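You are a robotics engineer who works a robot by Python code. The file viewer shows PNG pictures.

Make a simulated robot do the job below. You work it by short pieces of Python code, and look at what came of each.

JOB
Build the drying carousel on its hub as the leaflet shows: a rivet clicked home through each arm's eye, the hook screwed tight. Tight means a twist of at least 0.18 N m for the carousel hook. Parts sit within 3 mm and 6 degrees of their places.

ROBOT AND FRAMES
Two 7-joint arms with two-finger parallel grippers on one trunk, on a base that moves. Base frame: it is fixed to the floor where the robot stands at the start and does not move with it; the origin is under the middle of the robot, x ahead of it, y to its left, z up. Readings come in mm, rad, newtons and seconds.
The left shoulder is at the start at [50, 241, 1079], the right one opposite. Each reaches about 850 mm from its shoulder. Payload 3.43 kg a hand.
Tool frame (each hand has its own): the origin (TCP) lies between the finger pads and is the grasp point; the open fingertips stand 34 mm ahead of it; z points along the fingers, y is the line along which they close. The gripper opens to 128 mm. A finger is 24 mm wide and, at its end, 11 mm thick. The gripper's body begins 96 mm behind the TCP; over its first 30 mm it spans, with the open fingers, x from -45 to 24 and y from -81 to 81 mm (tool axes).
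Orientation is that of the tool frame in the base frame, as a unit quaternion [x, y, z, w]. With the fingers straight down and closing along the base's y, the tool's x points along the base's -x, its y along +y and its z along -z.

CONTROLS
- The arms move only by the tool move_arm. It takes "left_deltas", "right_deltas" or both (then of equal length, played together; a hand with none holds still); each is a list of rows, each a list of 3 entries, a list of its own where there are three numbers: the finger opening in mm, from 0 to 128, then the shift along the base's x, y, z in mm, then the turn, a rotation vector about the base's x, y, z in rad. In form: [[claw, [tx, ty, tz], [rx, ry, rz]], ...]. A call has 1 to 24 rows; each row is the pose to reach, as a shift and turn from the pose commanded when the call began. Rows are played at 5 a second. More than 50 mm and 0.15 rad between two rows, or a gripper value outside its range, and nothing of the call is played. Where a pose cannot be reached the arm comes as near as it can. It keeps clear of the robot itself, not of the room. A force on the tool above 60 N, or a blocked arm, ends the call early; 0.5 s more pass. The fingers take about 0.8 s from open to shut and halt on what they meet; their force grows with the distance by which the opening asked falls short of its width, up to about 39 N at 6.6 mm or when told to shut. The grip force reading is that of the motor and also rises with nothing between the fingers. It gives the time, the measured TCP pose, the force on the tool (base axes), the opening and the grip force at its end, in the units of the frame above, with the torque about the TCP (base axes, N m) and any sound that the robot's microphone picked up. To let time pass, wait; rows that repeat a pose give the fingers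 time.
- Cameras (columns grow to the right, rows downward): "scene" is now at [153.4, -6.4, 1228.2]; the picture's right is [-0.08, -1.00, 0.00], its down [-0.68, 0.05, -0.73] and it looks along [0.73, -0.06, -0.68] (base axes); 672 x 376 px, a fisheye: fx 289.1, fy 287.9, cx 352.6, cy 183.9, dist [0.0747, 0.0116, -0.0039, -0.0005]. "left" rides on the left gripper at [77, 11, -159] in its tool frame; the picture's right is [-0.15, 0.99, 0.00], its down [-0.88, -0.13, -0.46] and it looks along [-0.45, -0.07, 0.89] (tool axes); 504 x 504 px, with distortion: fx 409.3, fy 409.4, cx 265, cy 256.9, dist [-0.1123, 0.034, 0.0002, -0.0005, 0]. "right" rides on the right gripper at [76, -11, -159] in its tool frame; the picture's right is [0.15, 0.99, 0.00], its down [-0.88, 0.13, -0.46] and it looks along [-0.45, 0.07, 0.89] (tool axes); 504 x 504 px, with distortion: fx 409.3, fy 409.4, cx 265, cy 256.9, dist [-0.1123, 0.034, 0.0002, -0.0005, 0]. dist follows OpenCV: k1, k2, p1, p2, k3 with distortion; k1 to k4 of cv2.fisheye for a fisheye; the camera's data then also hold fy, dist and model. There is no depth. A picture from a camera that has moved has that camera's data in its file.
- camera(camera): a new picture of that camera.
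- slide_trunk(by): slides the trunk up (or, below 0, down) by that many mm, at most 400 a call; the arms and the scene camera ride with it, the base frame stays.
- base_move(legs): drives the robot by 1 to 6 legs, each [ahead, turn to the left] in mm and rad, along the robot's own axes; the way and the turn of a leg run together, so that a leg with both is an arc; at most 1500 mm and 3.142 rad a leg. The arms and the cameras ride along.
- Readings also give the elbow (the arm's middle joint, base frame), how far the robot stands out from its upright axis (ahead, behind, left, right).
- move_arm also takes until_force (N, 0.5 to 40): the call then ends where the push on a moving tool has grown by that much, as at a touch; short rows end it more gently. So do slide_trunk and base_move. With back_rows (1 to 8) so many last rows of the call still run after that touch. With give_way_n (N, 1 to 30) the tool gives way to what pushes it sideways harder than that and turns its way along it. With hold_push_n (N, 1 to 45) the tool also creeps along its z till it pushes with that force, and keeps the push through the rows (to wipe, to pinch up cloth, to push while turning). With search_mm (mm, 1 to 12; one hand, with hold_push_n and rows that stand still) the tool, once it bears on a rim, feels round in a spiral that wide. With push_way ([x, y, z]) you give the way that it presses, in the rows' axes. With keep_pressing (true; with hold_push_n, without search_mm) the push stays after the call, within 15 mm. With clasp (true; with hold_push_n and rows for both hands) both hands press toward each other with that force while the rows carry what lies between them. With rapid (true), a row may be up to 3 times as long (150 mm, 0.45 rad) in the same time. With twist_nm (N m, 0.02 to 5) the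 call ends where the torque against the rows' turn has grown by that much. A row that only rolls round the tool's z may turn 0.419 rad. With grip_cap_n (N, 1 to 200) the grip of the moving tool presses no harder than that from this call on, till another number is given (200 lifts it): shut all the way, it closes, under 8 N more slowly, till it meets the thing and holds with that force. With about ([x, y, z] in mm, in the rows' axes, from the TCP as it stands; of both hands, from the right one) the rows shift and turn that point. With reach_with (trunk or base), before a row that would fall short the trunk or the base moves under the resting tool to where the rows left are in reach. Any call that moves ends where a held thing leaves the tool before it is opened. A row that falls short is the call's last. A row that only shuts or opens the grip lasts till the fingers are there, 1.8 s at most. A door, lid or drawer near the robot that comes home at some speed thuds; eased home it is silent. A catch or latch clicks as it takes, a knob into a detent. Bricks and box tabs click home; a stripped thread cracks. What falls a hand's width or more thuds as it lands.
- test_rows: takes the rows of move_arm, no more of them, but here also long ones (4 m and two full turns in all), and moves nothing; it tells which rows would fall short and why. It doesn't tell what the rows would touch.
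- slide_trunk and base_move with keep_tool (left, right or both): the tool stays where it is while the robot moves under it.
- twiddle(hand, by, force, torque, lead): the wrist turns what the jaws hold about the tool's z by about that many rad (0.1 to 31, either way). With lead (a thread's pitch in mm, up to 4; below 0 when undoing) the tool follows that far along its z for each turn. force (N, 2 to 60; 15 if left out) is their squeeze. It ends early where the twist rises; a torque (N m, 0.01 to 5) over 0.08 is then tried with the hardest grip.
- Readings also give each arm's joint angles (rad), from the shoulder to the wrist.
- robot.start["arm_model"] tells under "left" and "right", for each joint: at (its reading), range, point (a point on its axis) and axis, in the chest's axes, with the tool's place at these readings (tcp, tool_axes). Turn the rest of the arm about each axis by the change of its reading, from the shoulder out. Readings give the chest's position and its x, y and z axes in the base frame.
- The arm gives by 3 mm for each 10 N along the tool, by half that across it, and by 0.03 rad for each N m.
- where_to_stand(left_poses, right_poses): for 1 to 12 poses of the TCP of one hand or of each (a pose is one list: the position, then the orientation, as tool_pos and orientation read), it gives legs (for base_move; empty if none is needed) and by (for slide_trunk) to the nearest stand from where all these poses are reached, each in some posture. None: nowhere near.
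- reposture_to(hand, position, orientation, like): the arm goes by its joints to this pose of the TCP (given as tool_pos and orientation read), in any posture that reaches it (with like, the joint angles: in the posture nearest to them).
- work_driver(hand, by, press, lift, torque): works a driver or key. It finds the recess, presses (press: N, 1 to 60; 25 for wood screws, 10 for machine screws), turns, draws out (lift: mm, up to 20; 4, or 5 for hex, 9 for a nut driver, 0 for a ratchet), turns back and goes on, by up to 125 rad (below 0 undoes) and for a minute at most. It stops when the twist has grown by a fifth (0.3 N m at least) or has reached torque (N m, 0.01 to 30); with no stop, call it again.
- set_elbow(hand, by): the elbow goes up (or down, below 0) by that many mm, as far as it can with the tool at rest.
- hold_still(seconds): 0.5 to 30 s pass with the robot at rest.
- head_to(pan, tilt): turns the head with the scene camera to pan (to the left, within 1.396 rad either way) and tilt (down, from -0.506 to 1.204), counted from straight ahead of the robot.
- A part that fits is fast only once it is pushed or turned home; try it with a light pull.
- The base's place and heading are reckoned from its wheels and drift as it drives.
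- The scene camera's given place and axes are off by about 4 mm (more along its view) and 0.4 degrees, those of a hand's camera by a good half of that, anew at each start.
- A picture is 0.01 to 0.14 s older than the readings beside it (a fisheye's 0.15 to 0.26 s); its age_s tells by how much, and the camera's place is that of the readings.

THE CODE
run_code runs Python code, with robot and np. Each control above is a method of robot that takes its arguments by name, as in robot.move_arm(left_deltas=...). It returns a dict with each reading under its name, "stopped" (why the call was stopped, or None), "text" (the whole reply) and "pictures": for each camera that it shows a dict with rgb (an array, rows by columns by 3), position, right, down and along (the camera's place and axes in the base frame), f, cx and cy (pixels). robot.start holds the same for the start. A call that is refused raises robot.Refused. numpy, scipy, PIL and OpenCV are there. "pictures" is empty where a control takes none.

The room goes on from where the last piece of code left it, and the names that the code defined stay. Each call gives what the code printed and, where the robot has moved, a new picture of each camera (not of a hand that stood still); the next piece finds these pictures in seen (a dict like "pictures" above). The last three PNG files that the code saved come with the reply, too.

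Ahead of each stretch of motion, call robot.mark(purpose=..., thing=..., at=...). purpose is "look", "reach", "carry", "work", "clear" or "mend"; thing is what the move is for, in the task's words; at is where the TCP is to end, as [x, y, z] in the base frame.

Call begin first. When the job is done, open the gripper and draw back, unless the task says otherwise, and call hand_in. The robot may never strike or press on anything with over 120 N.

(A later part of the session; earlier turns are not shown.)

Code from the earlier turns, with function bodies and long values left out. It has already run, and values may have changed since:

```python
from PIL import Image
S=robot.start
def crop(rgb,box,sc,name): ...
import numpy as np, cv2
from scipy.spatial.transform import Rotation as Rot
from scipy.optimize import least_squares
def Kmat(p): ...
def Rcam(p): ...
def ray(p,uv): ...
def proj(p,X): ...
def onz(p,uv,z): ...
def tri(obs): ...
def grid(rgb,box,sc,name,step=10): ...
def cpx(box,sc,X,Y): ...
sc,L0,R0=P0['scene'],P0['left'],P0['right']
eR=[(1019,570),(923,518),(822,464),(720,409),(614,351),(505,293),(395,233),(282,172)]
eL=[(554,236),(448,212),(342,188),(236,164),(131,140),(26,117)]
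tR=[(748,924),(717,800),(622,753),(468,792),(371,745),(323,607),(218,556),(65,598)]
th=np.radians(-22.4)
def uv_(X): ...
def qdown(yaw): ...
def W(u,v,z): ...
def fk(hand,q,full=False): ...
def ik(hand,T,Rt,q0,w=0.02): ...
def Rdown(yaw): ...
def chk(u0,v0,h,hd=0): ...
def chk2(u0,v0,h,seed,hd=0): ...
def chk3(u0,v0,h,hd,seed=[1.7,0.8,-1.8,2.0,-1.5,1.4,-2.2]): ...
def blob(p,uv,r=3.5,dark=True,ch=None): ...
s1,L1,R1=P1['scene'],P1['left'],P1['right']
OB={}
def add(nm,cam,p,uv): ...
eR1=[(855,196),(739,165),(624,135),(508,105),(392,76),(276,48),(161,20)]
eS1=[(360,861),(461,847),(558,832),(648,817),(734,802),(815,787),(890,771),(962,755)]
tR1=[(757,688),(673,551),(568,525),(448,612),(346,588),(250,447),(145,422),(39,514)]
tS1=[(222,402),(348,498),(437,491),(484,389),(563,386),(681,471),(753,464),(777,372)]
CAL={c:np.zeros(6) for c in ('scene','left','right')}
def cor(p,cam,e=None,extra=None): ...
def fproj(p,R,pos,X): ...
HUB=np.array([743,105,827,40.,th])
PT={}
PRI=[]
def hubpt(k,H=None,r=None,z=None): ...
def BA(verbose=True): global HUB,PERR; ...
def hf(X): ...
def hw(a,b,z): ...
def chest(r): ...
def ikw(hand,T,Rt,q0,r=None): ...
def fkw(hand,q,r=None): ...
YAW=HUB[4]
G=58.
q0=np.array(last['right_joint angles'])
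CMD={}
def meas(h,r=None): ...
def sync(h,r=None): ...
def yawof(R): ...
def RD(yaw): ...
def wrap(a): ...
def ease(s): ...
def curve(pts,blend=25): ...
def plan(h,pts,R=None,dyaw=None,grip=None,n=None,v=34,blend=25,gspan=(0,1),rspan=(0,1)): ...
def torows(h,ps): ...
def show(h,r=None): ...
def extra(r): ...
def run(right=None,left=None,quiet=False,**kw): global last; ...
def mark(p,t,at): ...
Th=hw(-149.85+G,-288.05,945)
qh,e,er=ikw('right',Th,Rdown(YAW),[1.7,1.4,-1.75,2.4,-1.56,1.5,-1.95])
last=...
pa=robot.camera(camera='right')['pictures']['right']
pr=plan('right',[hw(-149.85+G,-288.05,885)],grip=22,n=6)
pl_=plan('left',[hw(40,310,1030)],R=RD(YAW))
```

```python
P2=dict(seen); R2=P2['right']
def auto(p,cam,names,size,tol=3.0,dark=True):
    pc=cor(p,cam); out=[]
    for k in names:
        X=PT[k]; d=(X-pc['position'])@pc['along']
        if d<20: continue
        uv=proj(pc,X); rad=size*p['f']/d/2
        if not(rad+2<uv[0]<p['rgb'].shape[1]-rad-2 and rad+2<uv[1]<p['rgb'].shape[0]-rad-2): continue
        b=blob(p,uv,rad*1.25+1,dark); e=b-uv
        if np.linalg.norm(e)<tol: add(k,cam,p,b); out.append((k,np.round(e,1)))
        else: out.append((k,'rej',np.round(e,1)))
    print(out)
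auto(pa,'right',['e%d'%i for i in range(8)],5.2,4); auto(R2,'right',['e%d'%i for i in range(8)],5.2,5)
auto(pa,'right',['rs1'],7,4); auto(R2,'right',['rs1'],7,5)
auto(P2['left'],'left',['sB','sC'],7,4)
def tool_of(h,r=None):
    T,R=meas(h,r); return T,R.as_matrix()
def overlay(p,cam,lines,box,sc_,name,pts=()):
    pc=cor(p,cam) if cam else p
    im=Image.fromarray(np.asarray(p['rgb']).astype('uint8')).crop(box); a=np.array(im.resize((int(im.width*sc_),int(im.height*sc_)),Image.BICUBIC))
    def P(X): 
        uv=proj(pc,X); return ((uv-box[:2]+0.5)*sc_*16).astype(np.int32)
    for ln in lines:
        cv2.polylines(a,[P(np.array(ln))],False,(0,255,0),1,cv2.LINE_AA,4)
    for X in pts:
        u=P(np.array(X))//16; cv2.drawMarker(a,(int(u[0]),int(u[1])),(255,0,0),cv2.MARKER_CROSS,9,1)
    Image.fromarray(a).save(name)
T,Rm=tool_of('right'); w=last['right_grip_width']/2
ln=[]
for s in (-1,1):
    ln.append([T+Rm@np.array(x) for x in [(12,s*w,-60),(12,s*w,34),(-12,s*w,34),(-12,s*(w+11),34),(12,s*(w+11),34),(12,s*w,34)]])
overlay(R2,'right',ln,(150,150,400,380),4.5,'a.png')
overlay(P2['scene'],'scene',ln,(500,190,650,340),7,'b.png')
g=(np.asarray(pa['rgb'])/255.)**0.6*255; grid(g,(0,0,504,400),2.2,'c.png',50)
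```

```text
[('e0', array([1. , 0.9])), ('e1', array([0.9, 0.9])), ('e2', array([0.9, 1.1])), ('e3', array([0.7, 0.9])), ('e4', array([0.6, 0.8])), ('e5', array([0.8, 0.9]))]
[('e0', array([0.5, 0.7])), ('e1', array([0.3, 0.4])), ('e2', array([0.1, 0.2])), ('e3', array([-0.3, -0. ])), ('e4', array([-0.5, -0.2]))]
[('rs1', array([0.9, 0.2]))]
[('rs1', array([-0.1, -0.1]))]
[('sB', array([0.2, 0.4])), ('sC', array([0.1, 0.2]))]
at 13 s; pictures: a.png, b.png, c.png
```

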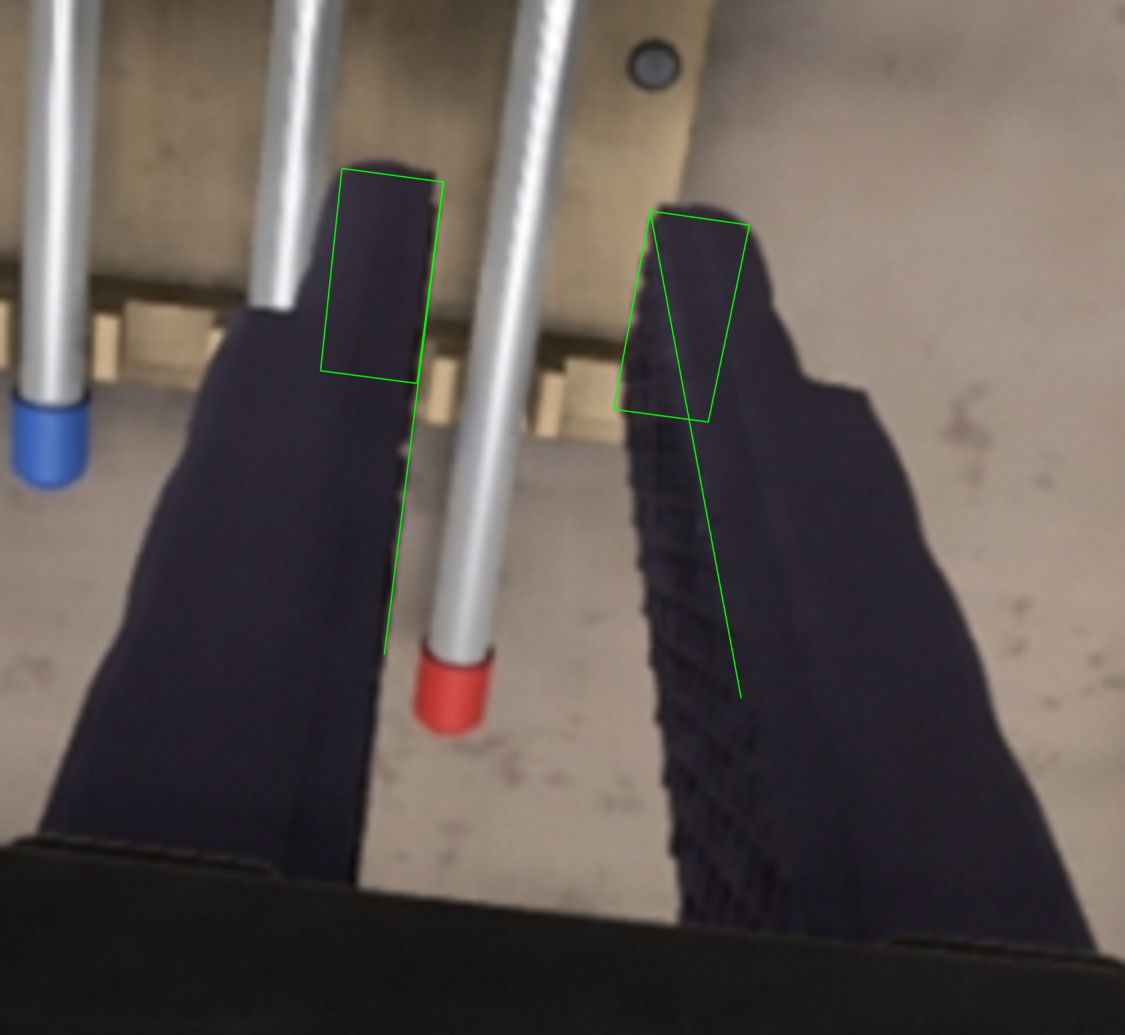

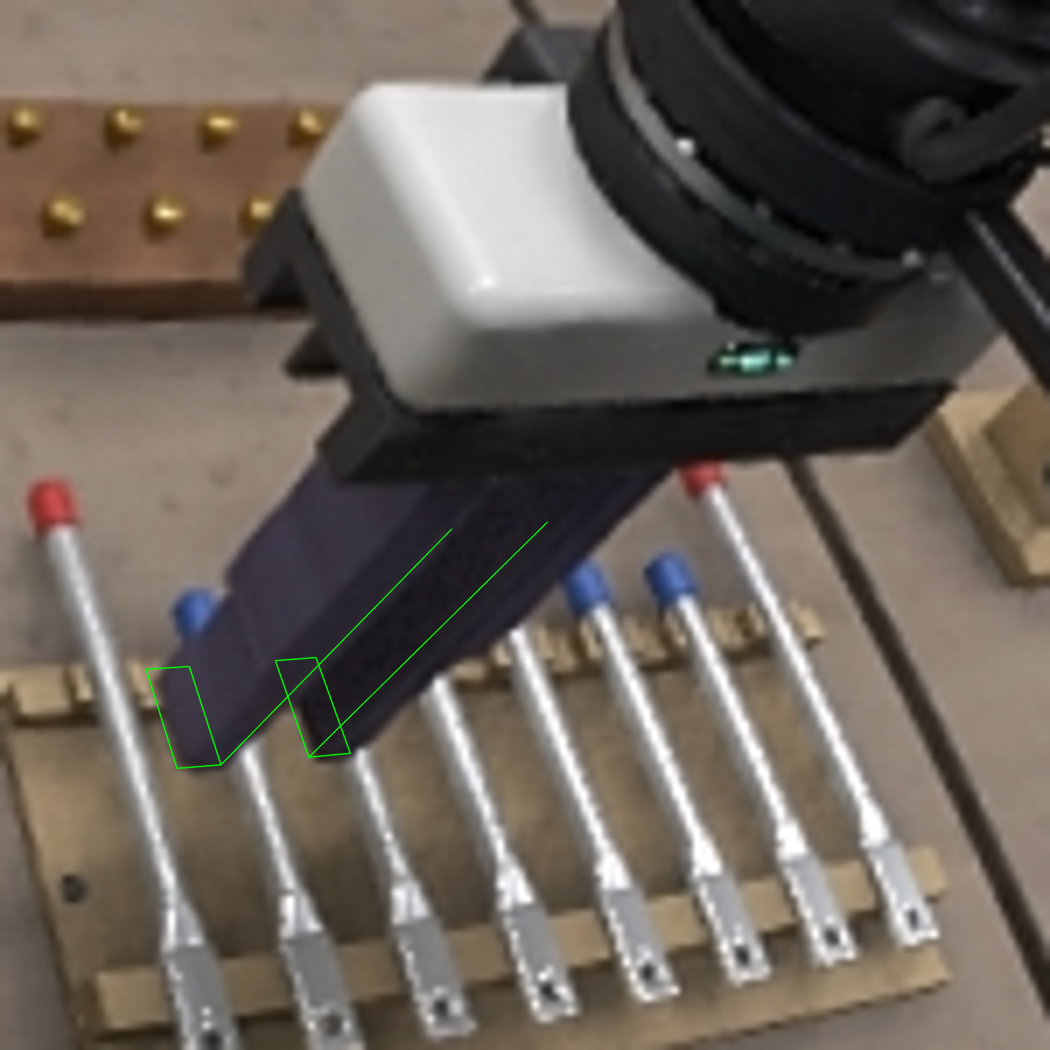

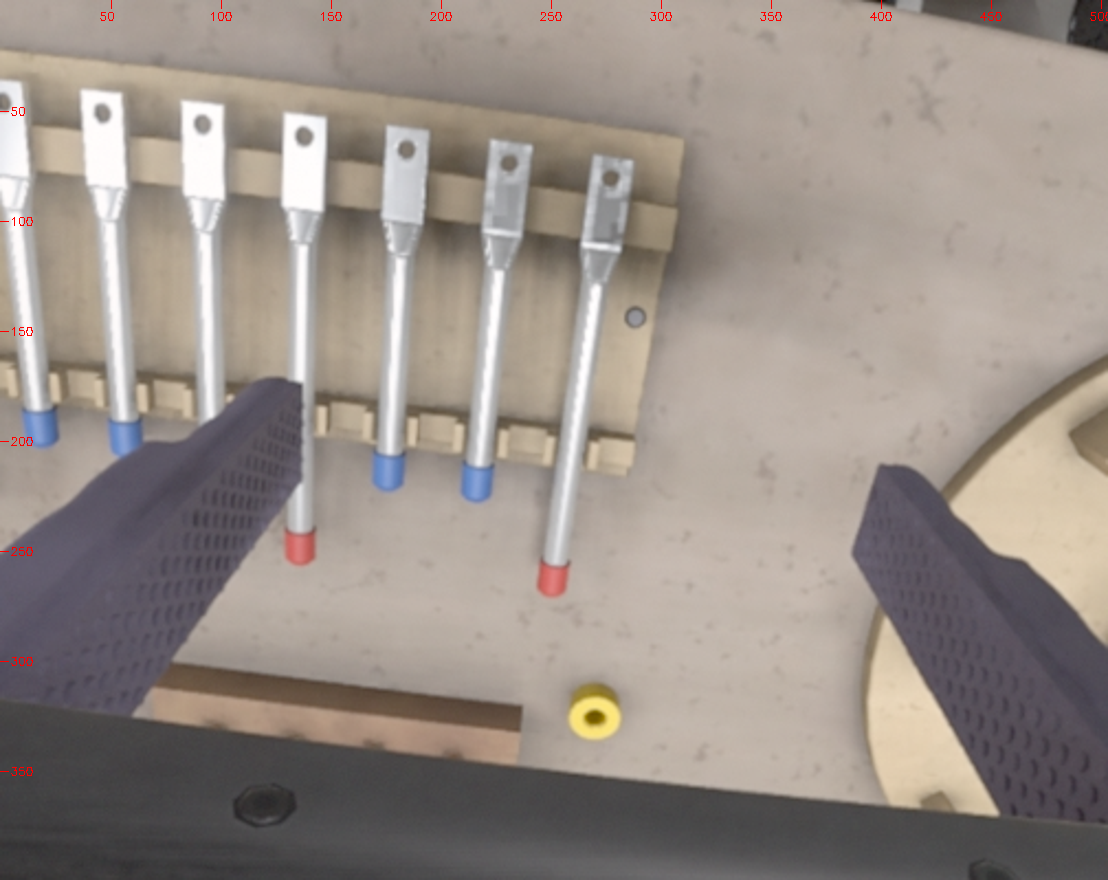

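```python
BA()
for k in ('e0','e3','e7','t0','rs1','sA','stud','r0','bs1','wash'): print(k,hf(PT[k]))
pc=cor(R2,'right')
def at(p,cam,uv,z): return hf(onz(cor(p,cam),uv,z))
ze=PT['e0'][2]
grid(R2['rgb'],(200,55,330,185),8,'a.png',10)
grid(P2['scene']['rgb'],(305,215,392,295),12,'b.png',5)
grid(L1['rgb'],(118,68,228,178),9,'c.png',10)
```

```text
scene [-1.77  2.37 -4.74] [-0.08 -0.1  -0.08] sd [1.71 1.91 1.71] [0.16 0.14 0.12]
left [-1.11  1.33 -1.04] [-0.08 -0.09 -0.14] sd [1.6  1.6  1.57] [0.13 0.13 0.12]
right [-0.09  0.29  2.58] [-0.12 -0.05  0.15] sd [1.51 1.53 1.59] [0.11 0.11 0.12]
hub [744.22 104.51 823.69  39.83] -22.553456085160075 sd [1.55 1.49 1.85 0.13] odo [2.28 3.86 0.  ]
left 13 rms 0.15 worst stud 0.42 perr [ 0.08  0.08 -0.09] [ 0.5  -0.25  0.15]
right 29 rms 0.15 worst t0 0.4 perr [0.21 0.01 0.13] [-0.25 -0.85 -0.21]
scene 32 rms 0.17 worst stud 0.65 perr [-0.13 -0.03 -0.09] [-0.12  0.62 -0.18]
left 14 rms 0.09 worst h270 0.21 perr [ 0.02 -0.09  0.11] [-0.59 -0.12  0.02]
scene 3 rms 0.09 worst sA 0.15 perr [0.06 0.09 0.11] [ 0.29 -0.52  0.24]
left 2 rms 0.03 worst sB 0.05 perr [-0.07 -0.03  0.04] [-0.11  0.2  -0.05]
right 17 rms 0.22 worst t7 0.46 perr [-0.07  0.01 -0.16] [ 0.12  0.64 -0.03]
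right 7 rms 0.08 worst rs1 0.18 perr [-0.22 -0.13  0.05] [-0.27  0.35 -0.6 ]
right 6 rms 0.11 worst e0 0.22 perr [ 0.13  0.09 -0.1 ] [ 0.26 -0.28  0.65]
e0 [-149.59 -287.61  801.86]
e3 [-149.54 -383.63  801.85]
e7 [-149.55 -511.45  801.85]
t0 [  -6.11 -287.51  801.07]
rs1 [-105.08 -271.89  785.62]
sA [-92.38 -38.01 791.51]
stud [ -0.14   0.55 882.87]
r0 [  87.91 -319.15  807.86]
bs1 [ 105.11 -299.56  799.89]
wash [  63.55 -260.79  790.33]
at 13 s; pictures: a.png, b.png, c.png
```

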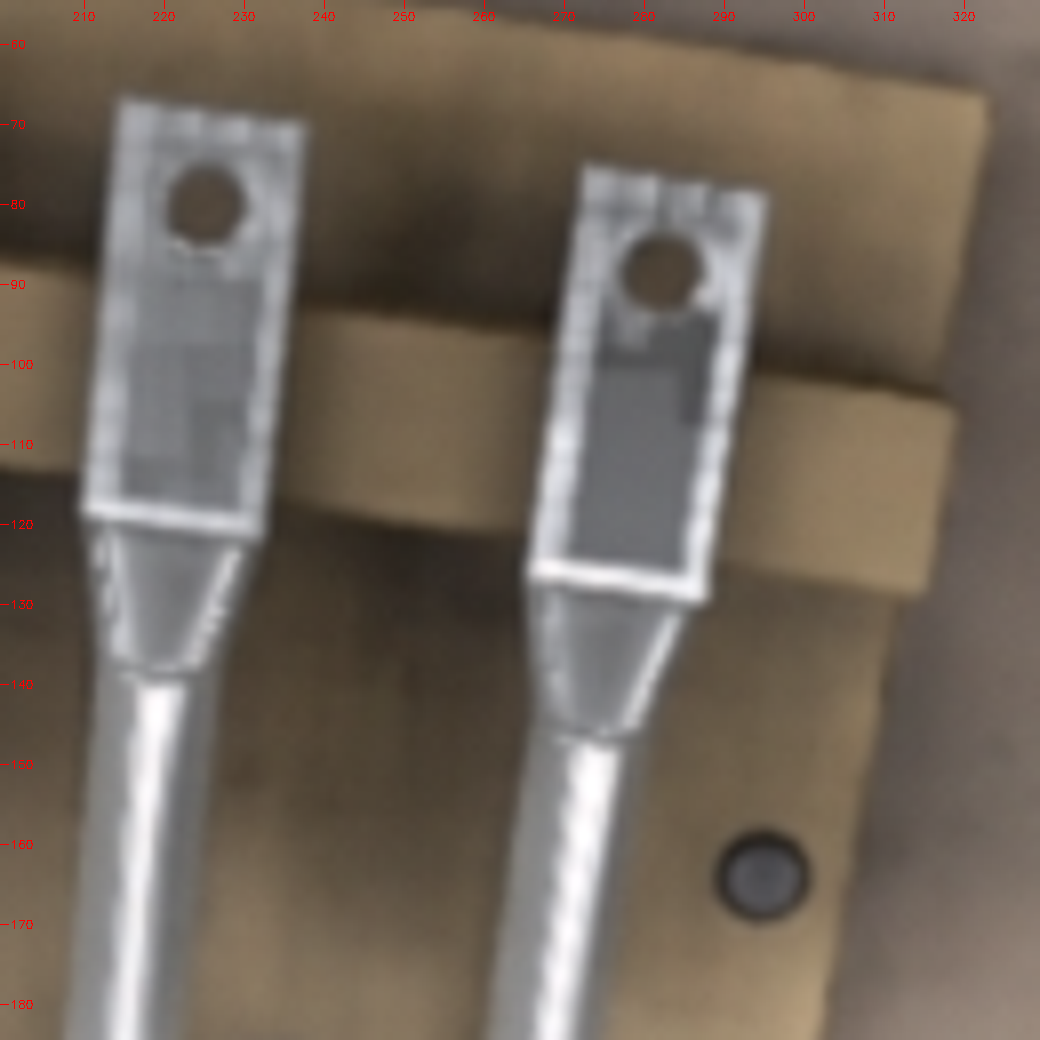

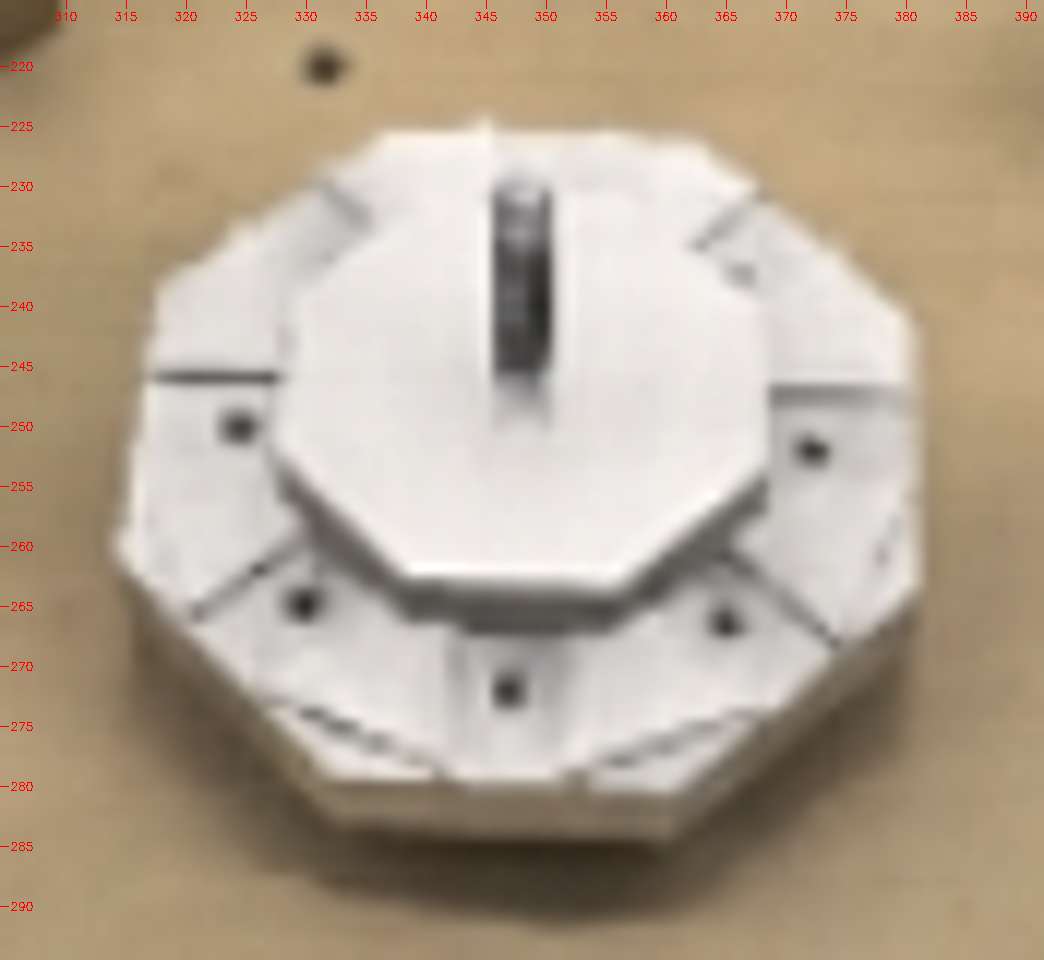

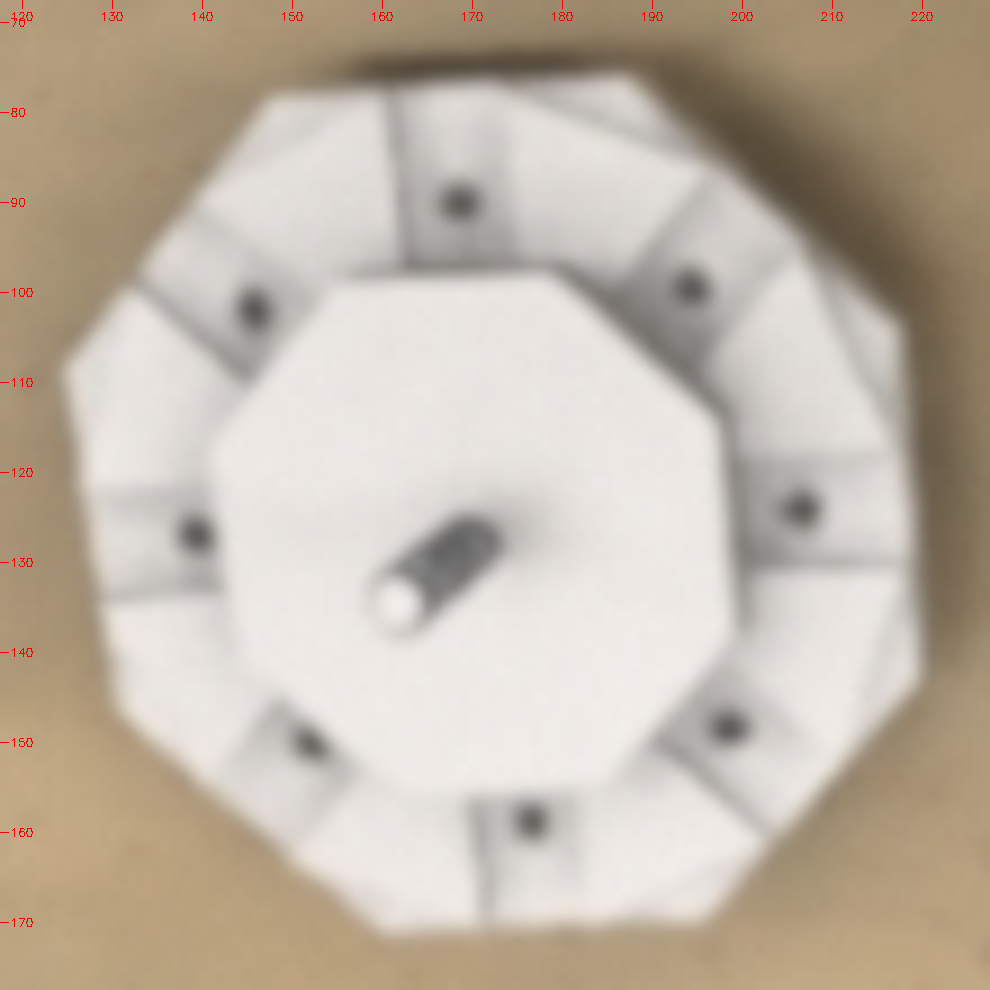

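```python
s2=P2['scene']
for nm,xy in [('tl',(584,165)),('tr',(767,193)),('bl',(528,575)),('br',(707,602)),('holeL',(621,270)),('holeR',(704,275)),('tubeL',(493,950)),('tubeR',(617,965)),('taper',(590,742))]:
    print(nm,at(R2,'right',cpx((200,55),8,*xy),ze-(1 if 'tube' in nm else 0))-[-149.59,-287.61,0])
def tri2(*obs): 
    X,res=tri([(cor(p,c),uv) for c,p,uv in obs]); return hf(X),res
print('boss corner',tri2(('scene',s2,cpx((305,215),12,408,581)),('left',L1,cpx((118,68),9,555,278))))
print('boss corner',tri2(('scene',s2,cpx((305,215),12,620,587)),('left',L1,cpx((118,68),9,335,287))))
print('boss corner',tri2(('scene',s2,cpx((305,215),12,272,450)),('left',L1,cpx((118,68),9,718,420))))
print('rim corner',tri2(('scene',s2,cpx((305,215),12,330,778)),('left',L1,cpx((118,68),9,630,74))))
print('rim corner',tri2(('scene',s2,cpx((305,215),12,678,792)),('left',L1,cpx((118,68),9,272,97))))
for xy in [(400,180),(512,180),(800,455),(800,565),(735,510)]: print(at(L1,'left',cpx((118,68),9,*xy),HUB[2]+1))
# posts
print('post ear',tri2(('scene',s1,cpx((255,185),6,557,46)),('left',L1,cpx((50,0),4.4,620,1015))))
print('post ear',tri2(('scene',s1,cpx((255,185),6,604,46)),('left',L1,cpx((50,0),4.4,570,1017))))
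```

```text
tl [ -6.37  -6.51 801.86]
tr [ -6.37   6.26 801.86]
bl [ 21.82  -6.42 801.86]
br [ 21.89   6.65 801.86]
holeL [  0.13  -2.95 801.86]
holeR [ -0.37   2.82 801.86]
tubeL [ 49.95  -5.11 800.86]
tubeR [ 49.79   4.36 800.86]
taper [ 33.13  -0.22 801.86]
boss corner (array([-31.43,  13.09, 837.  ]), [array([-0.3,  0.1]), array([-0.3,  0.2])])
boss corner (array([-31.69, -14.45, 837.98]), [array([-0.3,  0.2]), array([-0.4,  0.2])])
boss corner (array([-13.79,  32.38, 839.9 ]), [array([-0.2,  0.1]), array([-0.3,  0.2])])
rim corner (array([-54.29,  22.26, 824.15]), [array([-0.4,  0.2]), array([-0.5,  0.4])])
rim corner (array([-53.92, -23.  , 824.02]), [array([-0.2,  0.1]), array([-0.2,  0.1])])
[-43.34  -7.51 824.69]
[-42.68   6.77 824.69]
[ -7.22  40.48 824.69]
[  6.84  39.3  824.69]
[ -0.54  31.4  824.69]
post ear (array([131.2 ,   8.45, 832.09]), [array([-0.1,  0. ]), array([-0.1,  0.1])])
post ear (array([131.45,  -6.6 , 832.31]), [array([-0.2,  0.1]), array([-0.3,  0.2])])
at 13 s; pictures: none, as the robot has not moved
```

```python
def eyeXY(i): return hf(PT['e%d'%i])
ZG=827.0
e=eyeXY(0); Tg=hw(e[0]+G,e[1],ZG)
mark('reach','first long arm',Tg)
r=run(right=plan('right',[Tg+[0.4,0,-0.8]],grip=19,R=RD(HUB[4]),n=4))
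print(hf(Tg))
```

```text
>> right joints allow a turn about the tool's z of: [4.887, -1.047]
right hub-frame [ -92.26 -286.83  825.2 ] yaw -0.18 z-axis [   -7.5     3.5 -1000. ] err [-0.73  0.97 -1.  ] F [0.5, 0.2, -0.7] Tq [-0.01, 0.0, 0.03] w 19.4 gf 0.1 q [ 1.58  1.38 -1.66  2.44 -1.62  1.52 -1.96] stopped: None
[ -91.59 -287.61  827.  ]
at 14 s; pictures: scene, right
```

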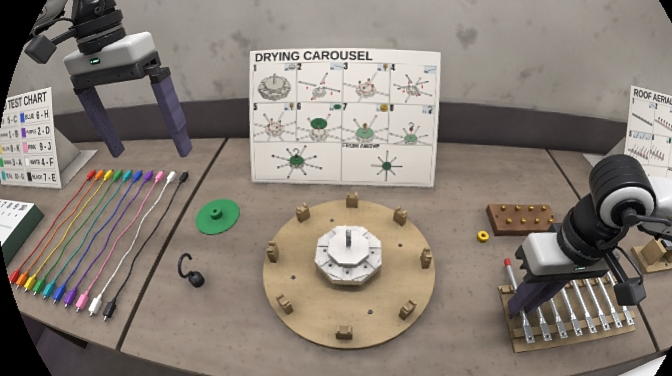

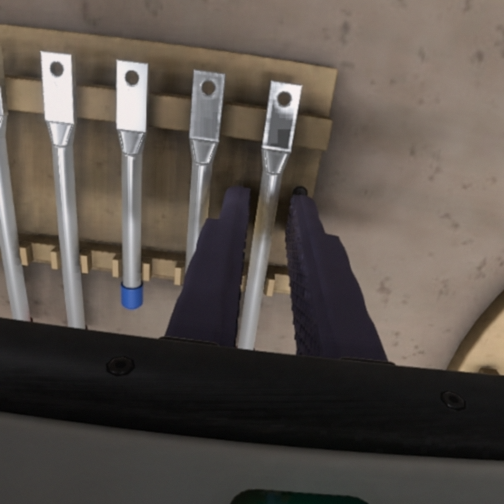

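```python
def grip(h,g,**kw):
    T,R,_=CMD[h]; return run(**{h:[(g,T,R)]},**kw)
def snap(c): 
    p=robot.camera(camera=c)['pictures'][c]; return p
def to_tool(h,X,r=None):
    T,Rm=tool_of(h,r); return Rm.T@(np.array(X)-T)
R3=seen['right']; auto(R3,'right',['e%d'%i for i in range(8)],5.6,5)
eye_t=to_tool('right',PT['e0']); print('eye in tool before closing',eye_t)
r=grip('right',0)
pg=snap('right')
def eye_in_tool(p,guess,r=None):
    T,Rm=tool_of('right',r); pc=cor(p,'right')
    uv=blob(p,proj(pc,T+Rm@guess),9); d=Rm.T@ray(pc,uv); o=Rm.T@(pc['position']-T)
    return o+d*(guess[2]-o[2])/d[2],uv
print(eye_in_tool(pg,eye_t))
Th=hubpt(0,r=40+G+1,z=872)
mark('carry','first long arm',hubpt(0,r=40+G,z=849))
T0=CMD['right'][0]
r=run(right=plan('right',[T0+[0,0,62],np.r_[Th[:2],892],Th],R=RD(HUB[4]),blend=40))
grid(seen['right']['rgb'],(150,0,400,250),4.2,'a.png',20) if False else None
```

```text
[('e0', array([0. , 2.8])), ('e1', array([-0.1,  2.7])), ('e2', array([-0. ,  2.4])), ('e3', array([0.1, 2.4]))]
eye in tool before closing [57.13 -0.96 23.82]
  >> right joints allow a turn about the tool's z of: [4.887, -1.047]
right hub-frame [ -92.35 -287.41  825.3 ] yaw -0.29 z-axis [    3.9    -0.8 -1000. ] err [-1.03  0.47 -0.9 ] F [-0.1, -2.7, -0.1] Tq [-0.04, -0.02, -0.03] w 7.7 gf 39.1 q [ 1.58  1.39 -1.66  2.44 -1.63  1.52 -1.96] stopped: None
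(array([57.49,  2.02, 23.82]), array([287.52,  99.74]))
  >> right joints allow a turn about the tool's z of: [5.236, -1.047]
right hub-frame [ 97.24  -2.4  872.7 ] yaw -0.04 z-axis [    5.9    -1.2 -1000. ] err [-2.55 -1.54  0.7 ] F [-0.1, 0.3, -0.4] Tq [0.0, 0.02, 0.0] w 7.7 gf 39.3 q [ 1.67  0.21 -1.61  1.31 -1.48  1.57 -1.93] stopped: None
at 18 s; pictures: scene, right
```

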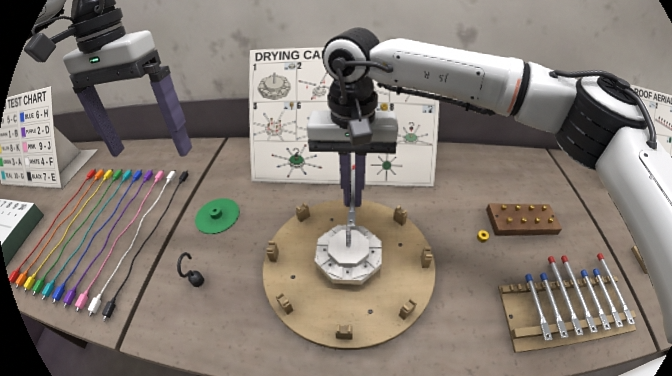

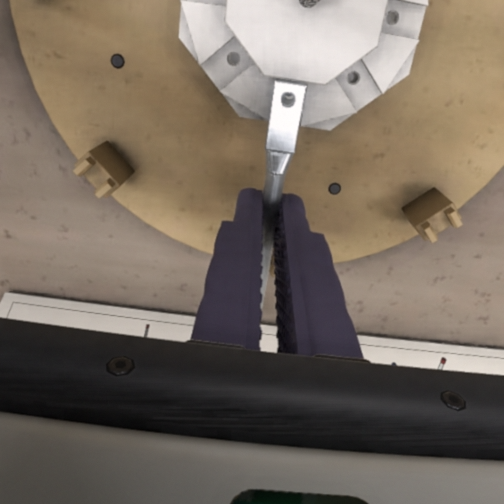

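```python
R4=seen['right']
def mount(p,r,h='right'):
    T,Rm=tool_of(h,r); return Rm.T@(p['position']-T),Rm.T@Rcam(p)
m0=mount(R0,S); print(m0[0],Rot.from_matrix(m0[1]).as_rotvec()*1000)
m=mount(R4,last); print(m[0],Rot.from_matrix(m[1]).as_rotvec()*1000)
rr=robot.camera(camera='right'); print(rr['text']); p5=rr['pictures']['right']
print(R4['position'],R4['along'],R4['age_s'],p5['position'],p5['along'],p5['age_s'])
def toolp(p,m=m0):
    Rm=Rcam(p)@m[1].T; return p['position']-Rm@m[0],Rm
for p in (R2,R3,pg,R4,p5):
    T,Rm=toolp(p); print(hf(T),Rm[:,2]*1000,p['age_s'])
for p in (R3,pg):
    pc=cor(p,'right'); print([np.round(blob(p,proj(pc,PT[k]),9)-proj(pc,PT[k]),1) for k in ('e1','e2','e3')],blob(p,proj(pc,PT['e1']),9))
for p in (R4,p5):
    pc=cor(p,'right'); print([(k,np.round(blob(p,proj(pc,PT[k]),7)-proj(pc,PT[k]),1)) for k in ('h45','h315','h90','sC','sD')])
grid(p5['rgb'],(170,0,440,200),4,'a.png',20)
```

```text
[  74.78  -11.9  -161.05] [-389.37 -335.73 1395.68]
[  75.15   -9.6  -159.16] [-389.52 -336.83 1396.05]
taken
[ 759.1   85.2 1031.4] [ 0.45 -0.11 -0.89] 0.028 [ 759.1   85.2 1031.4] [ 0.45 -0.11 -0.89] 0.028
[ -93.34 -288.63  884.5 ] [   -1.5      1.98 -1000.  ] 0.042
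[ -91.83 -286.17  823.68] [  -4.69    1.79 -999.99] 0.031
[ -93.48 -285.66  823.66] [   4.74   -3.12 -999.98] 0.034
[ 97.02  -0.21 870.86] [   6.46   -1.89 -999.98] 0.028
[ 97.02  -0.21 870.86] [   6.46   -1.89 -999.98] 0.028
[array([-0.1,  2.7]), array([-0. ,  2.4]), array([0.1, 2.4])] [207.81  87.51]
[array([ 2.8, -1. ]), array([ 2.7, -1.3]), array([ 2.4, -1.3])] [208.62  87.44]
[('h45', array([6., 2.])), ('h315', array([4.4, 1.9])), ('h90', array([6.6, 1.4])), ('sC', array([3.6, 1.3])), ('sD', array([3.9, 0.8]))]
[('h45', array([6., 2.])), ('h315', array([4.4, 1.9])), ('h90', array([6.6, 1.4])), ('sC', array([3.6, 1.3])), ('sD', array([3.9, 0.8]))]
at 18 s; pictures: a.png
```

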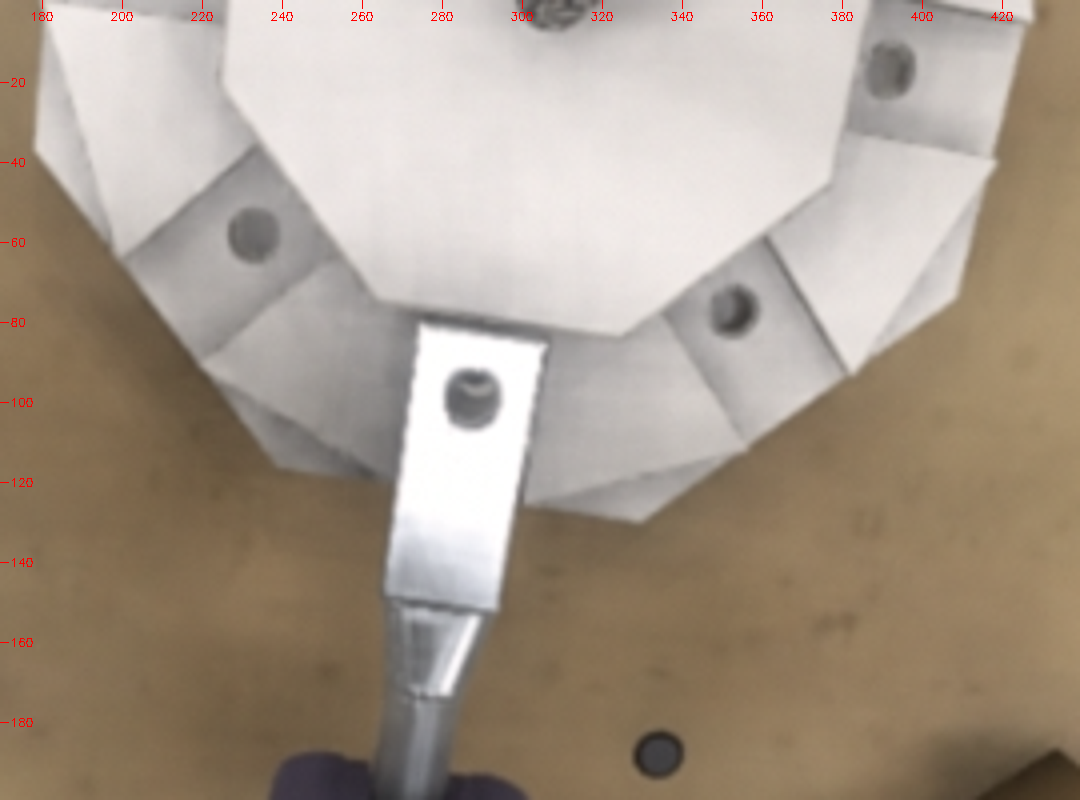

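```python
from scipy.ndimage import map_coordinates, gaussian_filter
from scipy.optimize import minimize
ANG=np.linspace(0,2*np.pi,48,endpoint=False)
def circ(p,pc,X,dia,search=7,pol=1,ch=None,mask=None,fs=0.15,Rm=None):
    """centre (px) of the level circle near world point X; pol=1: darker inside"""
    g=np.asarray(p['rgb']).astype(float); g=g.mean(2) if ch is None else ch(g); g=gaussian_filter(g,0.6)
    ring=np.c_[np.cos(ANG),np.sin(ANG),0*ANG]*dia/2
    if Rm is not None: ring=ring@Rm.T
    c=proj(pc,X); o=proj(pc,X+ring)-c; n=o/np.linalg.norm(o,axis=1)[:,None]
    if mask is not None: o=o[mask]; n=n[mask]
    def gr(d,s=1.):
        q=c+d+o*s
        a=map_coordinates(g,(q+0.8*n)[:,::-1].T,order=1,mode='nearest'); b=map_coordinates(g,(q-0.8*n)[:,::-1].T,order=1,mode='nearest')
        return pol*(a-b) if pol else np.abs(a-b)
    def sc_(d,s=1.):
        v=gr(d,s); return np.mean(np.sign(v)*np.sqrt(np.abs(v)))
    best=max(((sc_(np.array([i,j])),i,j) for i in np.arange(-search,search+.1,1.) for j in np.arange(-search,search+.1,1.)))
    r=minimize(lambda x:-sc_(x[:2],1+np.clip(x[2]/10,-fs,fs)),[best[1],best[2],0],method='Nelder-Mead',options=dict(initial_simplex=np.array([best[1],best[2],0])+np.r_[np.zeros((1,3)),np.eye(3)*0.5],xatol=0.02,fatol=1e-3))
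    return c+r.x[:2],dia*(1+np.clip(r.x[2]/10,-fs,fs)),-r.fun
def inview(p,pc,X,m=9):
    if (X-pc['position'])@pc['along']<30: return False
    uv=proj(pc,X); return m<uv[0]<p['rgb'].shape[1]-m and m<uv[1]<min(p['rgb'].shape[0]-m,320)
DIA=lambda k: 5.6 if k[0] in 'eh' else 7.0
def locate(p,cam,names,verbose=True,keep=True,more=(),minsc=2.2):
    pc=cor(p,cam); obs=[]
    for k in names:
        if not inview(p,pc,PT[k]): continue
        uv,d,s=circ(p,pc,PT[k],DIA(k),8)
        if s>minsc: obs.append((k,uv,d,s))
    obs+=[(k,np.array(uv),0,9) for k,uv in more]
    R=Rcam(pc); X=np.array([PT[o[0]] for o in obs]); UV=np.array([o[1] for o in obs])
    def f(x): return np.r_[(fproj(p,Rot.from_rotvec(x[3:]).as_matrix()@R,pc['position']+x[:3],X)-UV).ravel()/0.25,x[:3]/1.2,x[3:]/0.003]
    x=least_squares(f,np.zeros(6),x_scale=[1,1,1,.003,.003,.003],loss='soft_l1',f_scale=2).x; res=f(x)[:-6].reshape(-1,2)*0.25
    if verbose: print('loc',x[:3],x[3:]*1e3,[(o[0],round(o[2],1),round(o[3],1),tuple(np.round(e,1))) for o,e in zip(obs,res)])
    if keep:
        for k in OB: OB[k]=[o for o in OB[k] if o[1] is not p]
        for o,e in zip(obs,res):
            if np.linalg.norm(e)<1.2: add(o[0],cam,p,o[1])
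    return cor(p,cam,extra=x)
np.set_printoptions(legacy='1.25')
import inspect
EY=['e%d'%i for i in range(8)]; SCR=['sA','sB','sC','sD']
for p in (pa,R2,R3): locate(p,'right',EY+['rs1'])
pgc=locate(pg,'right',EY[1:])
p5c=locate(p5,'right',['h45','h315','h90']+SCR)
```

```text
loc [ 0.29  0.21 -0.54] [-1.73  2.5  -0.09] [('e0', 5.3, 6.6, (0.1, 0.2)), ('e1', 5.3, 6.5, (0.2, 0.1)), ('e2', 5.4, 7.9, (0.1, -0.0)), ('e3', 5.7, 9.6, (-0.0, 0.0)), ('e4', 5.6, 9.2, (-0.1, -0.0)), ('e5', 5.5, 9.3, (-0.0, 0.0)), ('rs1', 8.0, 6.0, (-0.3, -0.6))]
loc [ 0.77  0.25 -0.76] [-1.12  2.64  1.07] [('e0', 5.4, 6.3, (0.2, 0.3)), ('e1', 5.4, 6.3, (-0.1, 0.1)), ('e2', 5.7, 8.2, (0.2, 0.0)), ('e3', 5.7, 9.2, (-0.0, 0.0)), ('e4', 5.7, 9.2, (-0.1, -0.0)), ('rs1', 7.8, 5.7, (-0.1, -0.8))]
loc [-1.11  0.42 -0.61] [-1.84 -1.65 -2.19] [('e0', 6.0, 8.6, (0.0, -0.6)), ('e1', 5.7, 6.6, (0.2, -0.3)), ('e2', 5.9, 9.0, (0.2, 0.1)), ('e3', 5.8, 8.8, (-0.1, 0.2)), ('rs1', 6.2, 3.2, (-0.7, 0.8))]
loc [ 0.15 -1.18 -0.21] [-1.06 -0.2  -0.24] [('e1', 5.8, 6.7, (-0.1, 0.0)), ('e2', 5.9, 9.1, (0.1, -0.0)), ('e3', 5.8, 8.8, (-0.0, 0.0))]
loc [-1.24 -1.55 -1.38] [-2.29 -0.34  0.78] [('h45', 5.7, 6.3, (-0.1, 0.1)), ('h315', 5.9, 5.6, (0.2, -0.1)), ('h90', 5.9, 5.4, (-0.2, -0.0)), ('sC', 7.7, 6.3, (0.2, 0.1)), ('sD', 7.7, 6.7, (-0.1, -0.0))]
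at 18 s; pictures: none, as the robot has not moved
```

```python
DIA=lambda k: 5.7 if k[0] in 'eh' else 7.8
def BA(verbose=True,nfev=20):
    global HUB,PERR
    from scipy.sparse import lil_matrix
    ish=lambda k:(k[0]=='h' and k[1:].isdigit())
    names=[k for k,v in OB.items() if ish(k) or len(v)>1]
    free=[k for k in names if not ish(k)]
    per={}
    for k in names:
        for c,p,uv in OB[k]:
            if id(p) not in per: per[id(p)]=(c,p,[],[],Rcam(p))
            per[id(p)][2].append(k); per[id(p)][3].append(uv)
    pl=list(per.values()); old={id(sc),id(L0),id(R0)}; cams=['scene','left','right']
    x0=np.r_[np.concatenate([CAL[c] for c in cams]),HUB,[2.3,3.9,0],np.concatenate([PERR.get(id(q[1]),np.zeros(6)) for q in pl]),np.concatenate([PT[k] if k in PT else tri([(cor(p,c),uv) for c,p,uv in OB[k]])[0] for k in free])]
    o=26+6*len(pl)
    SG=[np.array([1.0 if k[0] in 'tr' and k[1]!='s' or k in('stud','wash') else 0.3 for k in q[2]])[:,None] for q in pl]
    def rv(v):
        t=np.linalg.norm(v); K=np.array([[0,-v[2],v[1]],[v[2],0,-v[0]],[-v[1],v[0],0]]); return np.eye(3)+K+0.5*K@K
    def f(x,det=False):
        H=x[18:23]; b=x[23:26]; pts={k:x[o+3*i:o+3*i+3] for i,k in enumerate(free)}
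        for k in range(0,360,45): pts['h%d'%k]=hubpt(k,H)
        res=[x[0:3]/3.5,x[3:6]/0.006,x[6:9]/2,x[9:12]/0.0035,x[12:15]/2,x[15:18]/0.0035,b/[15,15,0.03],[(H[3]-40)/0.1]]; dd=[]
        RE=[rv(x[6*i+3:6*i+6]) for i in range(3)]
        for j,(c,p,ks,uvs,R) in enumerate(pl):
            ci=cams.index(c); e=x[ci*6:][:6]; n=x[26+6*j:32+6*j]
            pos=p['position']+R@e[:3]+n[:3]; Rr=rv(n[3:])@R@RE[ci]
            if id(p) in old:
                Rz=rv(np.array([0,0,b[2]])); pos=Rz@pos+[b[0],b[1],0]; Rr=Rz@Rr
            d=fproj(p,Rr,pos,np.array([pts[k] for k in ks]))-np.array(uvs)
            res+= [(d/SG[j]).ravel(),n[:3]/0.8,n[3:]/0.002]; dd.append((c,ks,d))
        ez=np.array([pts['e%d'%i][2] for i in range(8)]); res.append((ez-ez.mean())/0.1)
        sz=np.array([pts[k][2] for k in SCR]); res.append((sz-sz.mean())/0.1)
        res.append([(np.linalg.norm(pts['e0']-pts['e7'])-224)/0.3]+[(np.linalg.norm(pts[k][:2]-H[:2])-100)/0.15 for k in SCR])
        return (pts,dd) if det else np.concatenate(res)
    r=least_squares(f,x0,x_scale='jac',loss='soft_l1',f_scale=2.0,max_nfev=nfev,ftol=1e-4)
    x=r.x; pts,dd=f(x,True); HUB=x[18:23].copy(); PT.update({k:v.copy() for k,v in pts.items()})
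    for i,c in enumerate(cams): CAL[c]=x[6*i:6*i+6].copy()
    PERR={id(pl[j][1]):x[26+6*j:32+6*j] for j in range(len(pl))}
    sd=np.sqrt(np.diag(np.linalg.pinv(r.jac.T@r.jac)))
    for i,c in enumerate(cams): print(c,CAL[c][:3],np.degrees(CAL[c][3:]),'sd',sd[6*i:6*i+3],np.degrees(sd[6*i+3:6*i+6]))
    print('hub',HUB[:4],np.degrees(HUB[4]),'sd',sd[18:22],'eye z',PT['e0'][2])
    if verbose:
        for j,(c,ks,d) in enumerate(dd): print(c,len(ks),'rms %.2f'%np.sqrt((d**2).mean()),'worst',ks[np.abs(d).max(1).argmax()],round(np.abs(d).max(),2),'perr',x[26+6*j:29+6*j],1e3*x[29+6*j:32+6*j])
for p in (pa,R2): locate(p,'right',EY+['rs1'],False)
locate(R3,'right',EY,False)
BA()
pgc=locate(pg,'right',EY[1:]); p5c=locate(p5,'right',['h45','h315','h90']+SCR)
def incam(pc,X): return Rcam(pc).T@(np.array(X)-pc['position'])
def fromcam(pc,x): return Rcam(pc)@np.array(x)+pc['position']
def held_eye(p,pc,xc,search=8):
    uv,d,s=circ(p,pc,fromcam(pc,xc),5.7,search); dr=Rcam(pc).T@ray(pc,uv)
    return dr*np.linalg.norm(xc),uv,d,s
ec,uv,d,s=held_eye(pg,pgc,incam(pgc,PT['e0'])); print(ec,uv,d,s,hf(fromcam(pgc,ec)),hf(PT['e0']))
ec2,uv,d,s=held_eye(p5,p5c,ec); print(ec2,uv,d,s,'eye now',hf(fromcam(p5c,ec2)))
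```

```text
scene [-2.48  1.82 -4.48] [-0.1  -0.11 -0.09] sd [1.81 1.99 1.88] [0.17 0.15 0.14]
left [-0.56  1.32 -1.35] [-0.09 -0.02 -0.17] sd [1.51 1.6  1.66] [0.14 0.13 0.13]
right [-0.36  0.04  3.11] [-0.15 -0.01  0.06] sd [1.47 1.5  1.7 ] [0.12 0.11 0.12]
hub [744.91 105.22 823.62  39.96] -22.480163375118536 sd [1.57 1.51 1.69 0.07] eye z 801.403084767313
left 13 rms 0.15 worst stud 0.42 perr [ 0.16  0.   -0.01] [ 0.39 -0.46  0.37]
right 29 rms 0.14 worst t0 0.38 perr [0.17 0.45 0.94] [ 0.17 -1.42 -0.93]
scene 32 rms 0.17 worst stud 0.64 perr [-0.22  0.07 -0.08] [-0.09  0.81 -0.11]
left 14 rms 0.10 worst h135 0.25 perr [-0.03 -0.15  0.23] [-1.07 -0.24  0.17]
right 5 rms 0.08 worst h315 0.13 perr [-0.4  -0.76 -0.49] [-1.16  0.47  0.06]
scene 3 rms 0.07 worst sA 0.11 perr [0.03 0.13 0.15] [ 0.33 -0.55  0.39]
left 2 rms 0.03 worst sC 0.04 perr [-0.04  0.02  0.06] [0.01 0.17 0.18]
right 17 rms 0.20 worst t7 0.41 perr [ 0.01  0.03 -0.18] [ 0.77  0.33 -0.41]
right 7 rms 0.07 worst rs1 0.15 perr [-0.03  0.18  0.08] [-0.02  0.22 -0.6 ]
right 6 rms 0.09 worst rs1 0.2 perr [ 0.44  0.3  -0.23] [ 0.57 -0.29  0.73]
right 4 rms 0.09 worst e0 0.14 perr [-0.51  0.46 -0.28] [0.36 0.65 0.75]
right 3 rms 0.05 worst e3 0.06 perr [ 0.42 -0.88 -0.09] [-0.72 -0.51  0.04]
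loc [ 0.42 -0.9  -0.17] [-0.71 -0.55 -0.15] [('e1', 5.8, 6.7, (-0.0, 0.0)), ('e2', 5.9, 9.1, (-0.0, -0.1)), ('e3', 5.8, 8.8, (0.0, 0.0))]
loc [-0.43 -0.69 -0.54] [-1.49  0.32  0.01] [('h45', 5.7, 6.3, (-0.0, 0.1)), ('h315', 5.9, 5.6, (0.1, -0.0)), ('h90', 5.9, 5.4, (-0.1, -0.1)), ('sC', 7.7, 6.3, (0.0, 0.0)), ('sD', 7.7, 6.7, (-0.0, -0.0))]
[  9.69 -66.01 168.42] [288.12  99.18] 6.000274544717964 8.272793305504065 [-149.79 -286.67  801.51] [-149.99 -288.08  801.4 ]
[  9.51 -65.95 168.45] [287.68  99.35] 6.104494770300727 8.354817495633469 eye now [ 40.24  -2.03 848.26]
at 18 s; pictures: none, as the robot has not moved
```

```python
def shift(h,d,n=None,grip=None,v=20,**kw):
    return run(**{h:plan(h,[CMD[h][0]+np.array(d)],n=n,grip=grip,v=v)},**kw)
d=hubpt(0,z=830.5)-fromcam(p5c,ec2); print(d)
r=shift('right',d,n=3)
p=snap('right'); pc=locate(p,'right',['h45','h315','h90']+SCR); ec3,uv,dd,s=held_eye(p,pc,ec2); print(ec3,dd,s,'eye now',hf(fromcam(pc,ec3)))
grid(p['rgb'],(170,0,440,200),4,'a.png',20)
```

```text
[  0.51   1.98 -17.76]
  >> right joints allow a turn about the tool's z of: [4.887, -1.047]
right hub-frame [ 99.19   0.11 854.2 ] yaw -0.25 z-axis [    3.9    -0.8 -1000. ] err [ 0.44 -1.12 -0.04] F [0.0, -0.3, 0.8] Tq [0.03, 0.06, 0.05] w 7.7 gf 38.8 q [ 1.64  0.2  -1.63  1.29 -1.5   1.54 -1.93] stopped: None
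loc [ 1.4   1.08 -0.41] [-1.24 -2.28  0.52] [('h45', 5.7, 6.1, (0.3, -0.0)), ('h315', 5.8, 5.2, (0.0, -0.1)), ('h90', 6.2, 5.7, (-0.1, -0.0)), ('sC', 7.7, 6.2, (-0.3, 0.0)), ('sD', 7.6, 6.7, (0.0, 0.2))]
[  9.46 -66.05 168.42] 5.995655212004411 8.190602990650746 eye now [ 41.09   0.97 830.28]
at 19 s; pictures: scene, right, a.png
```

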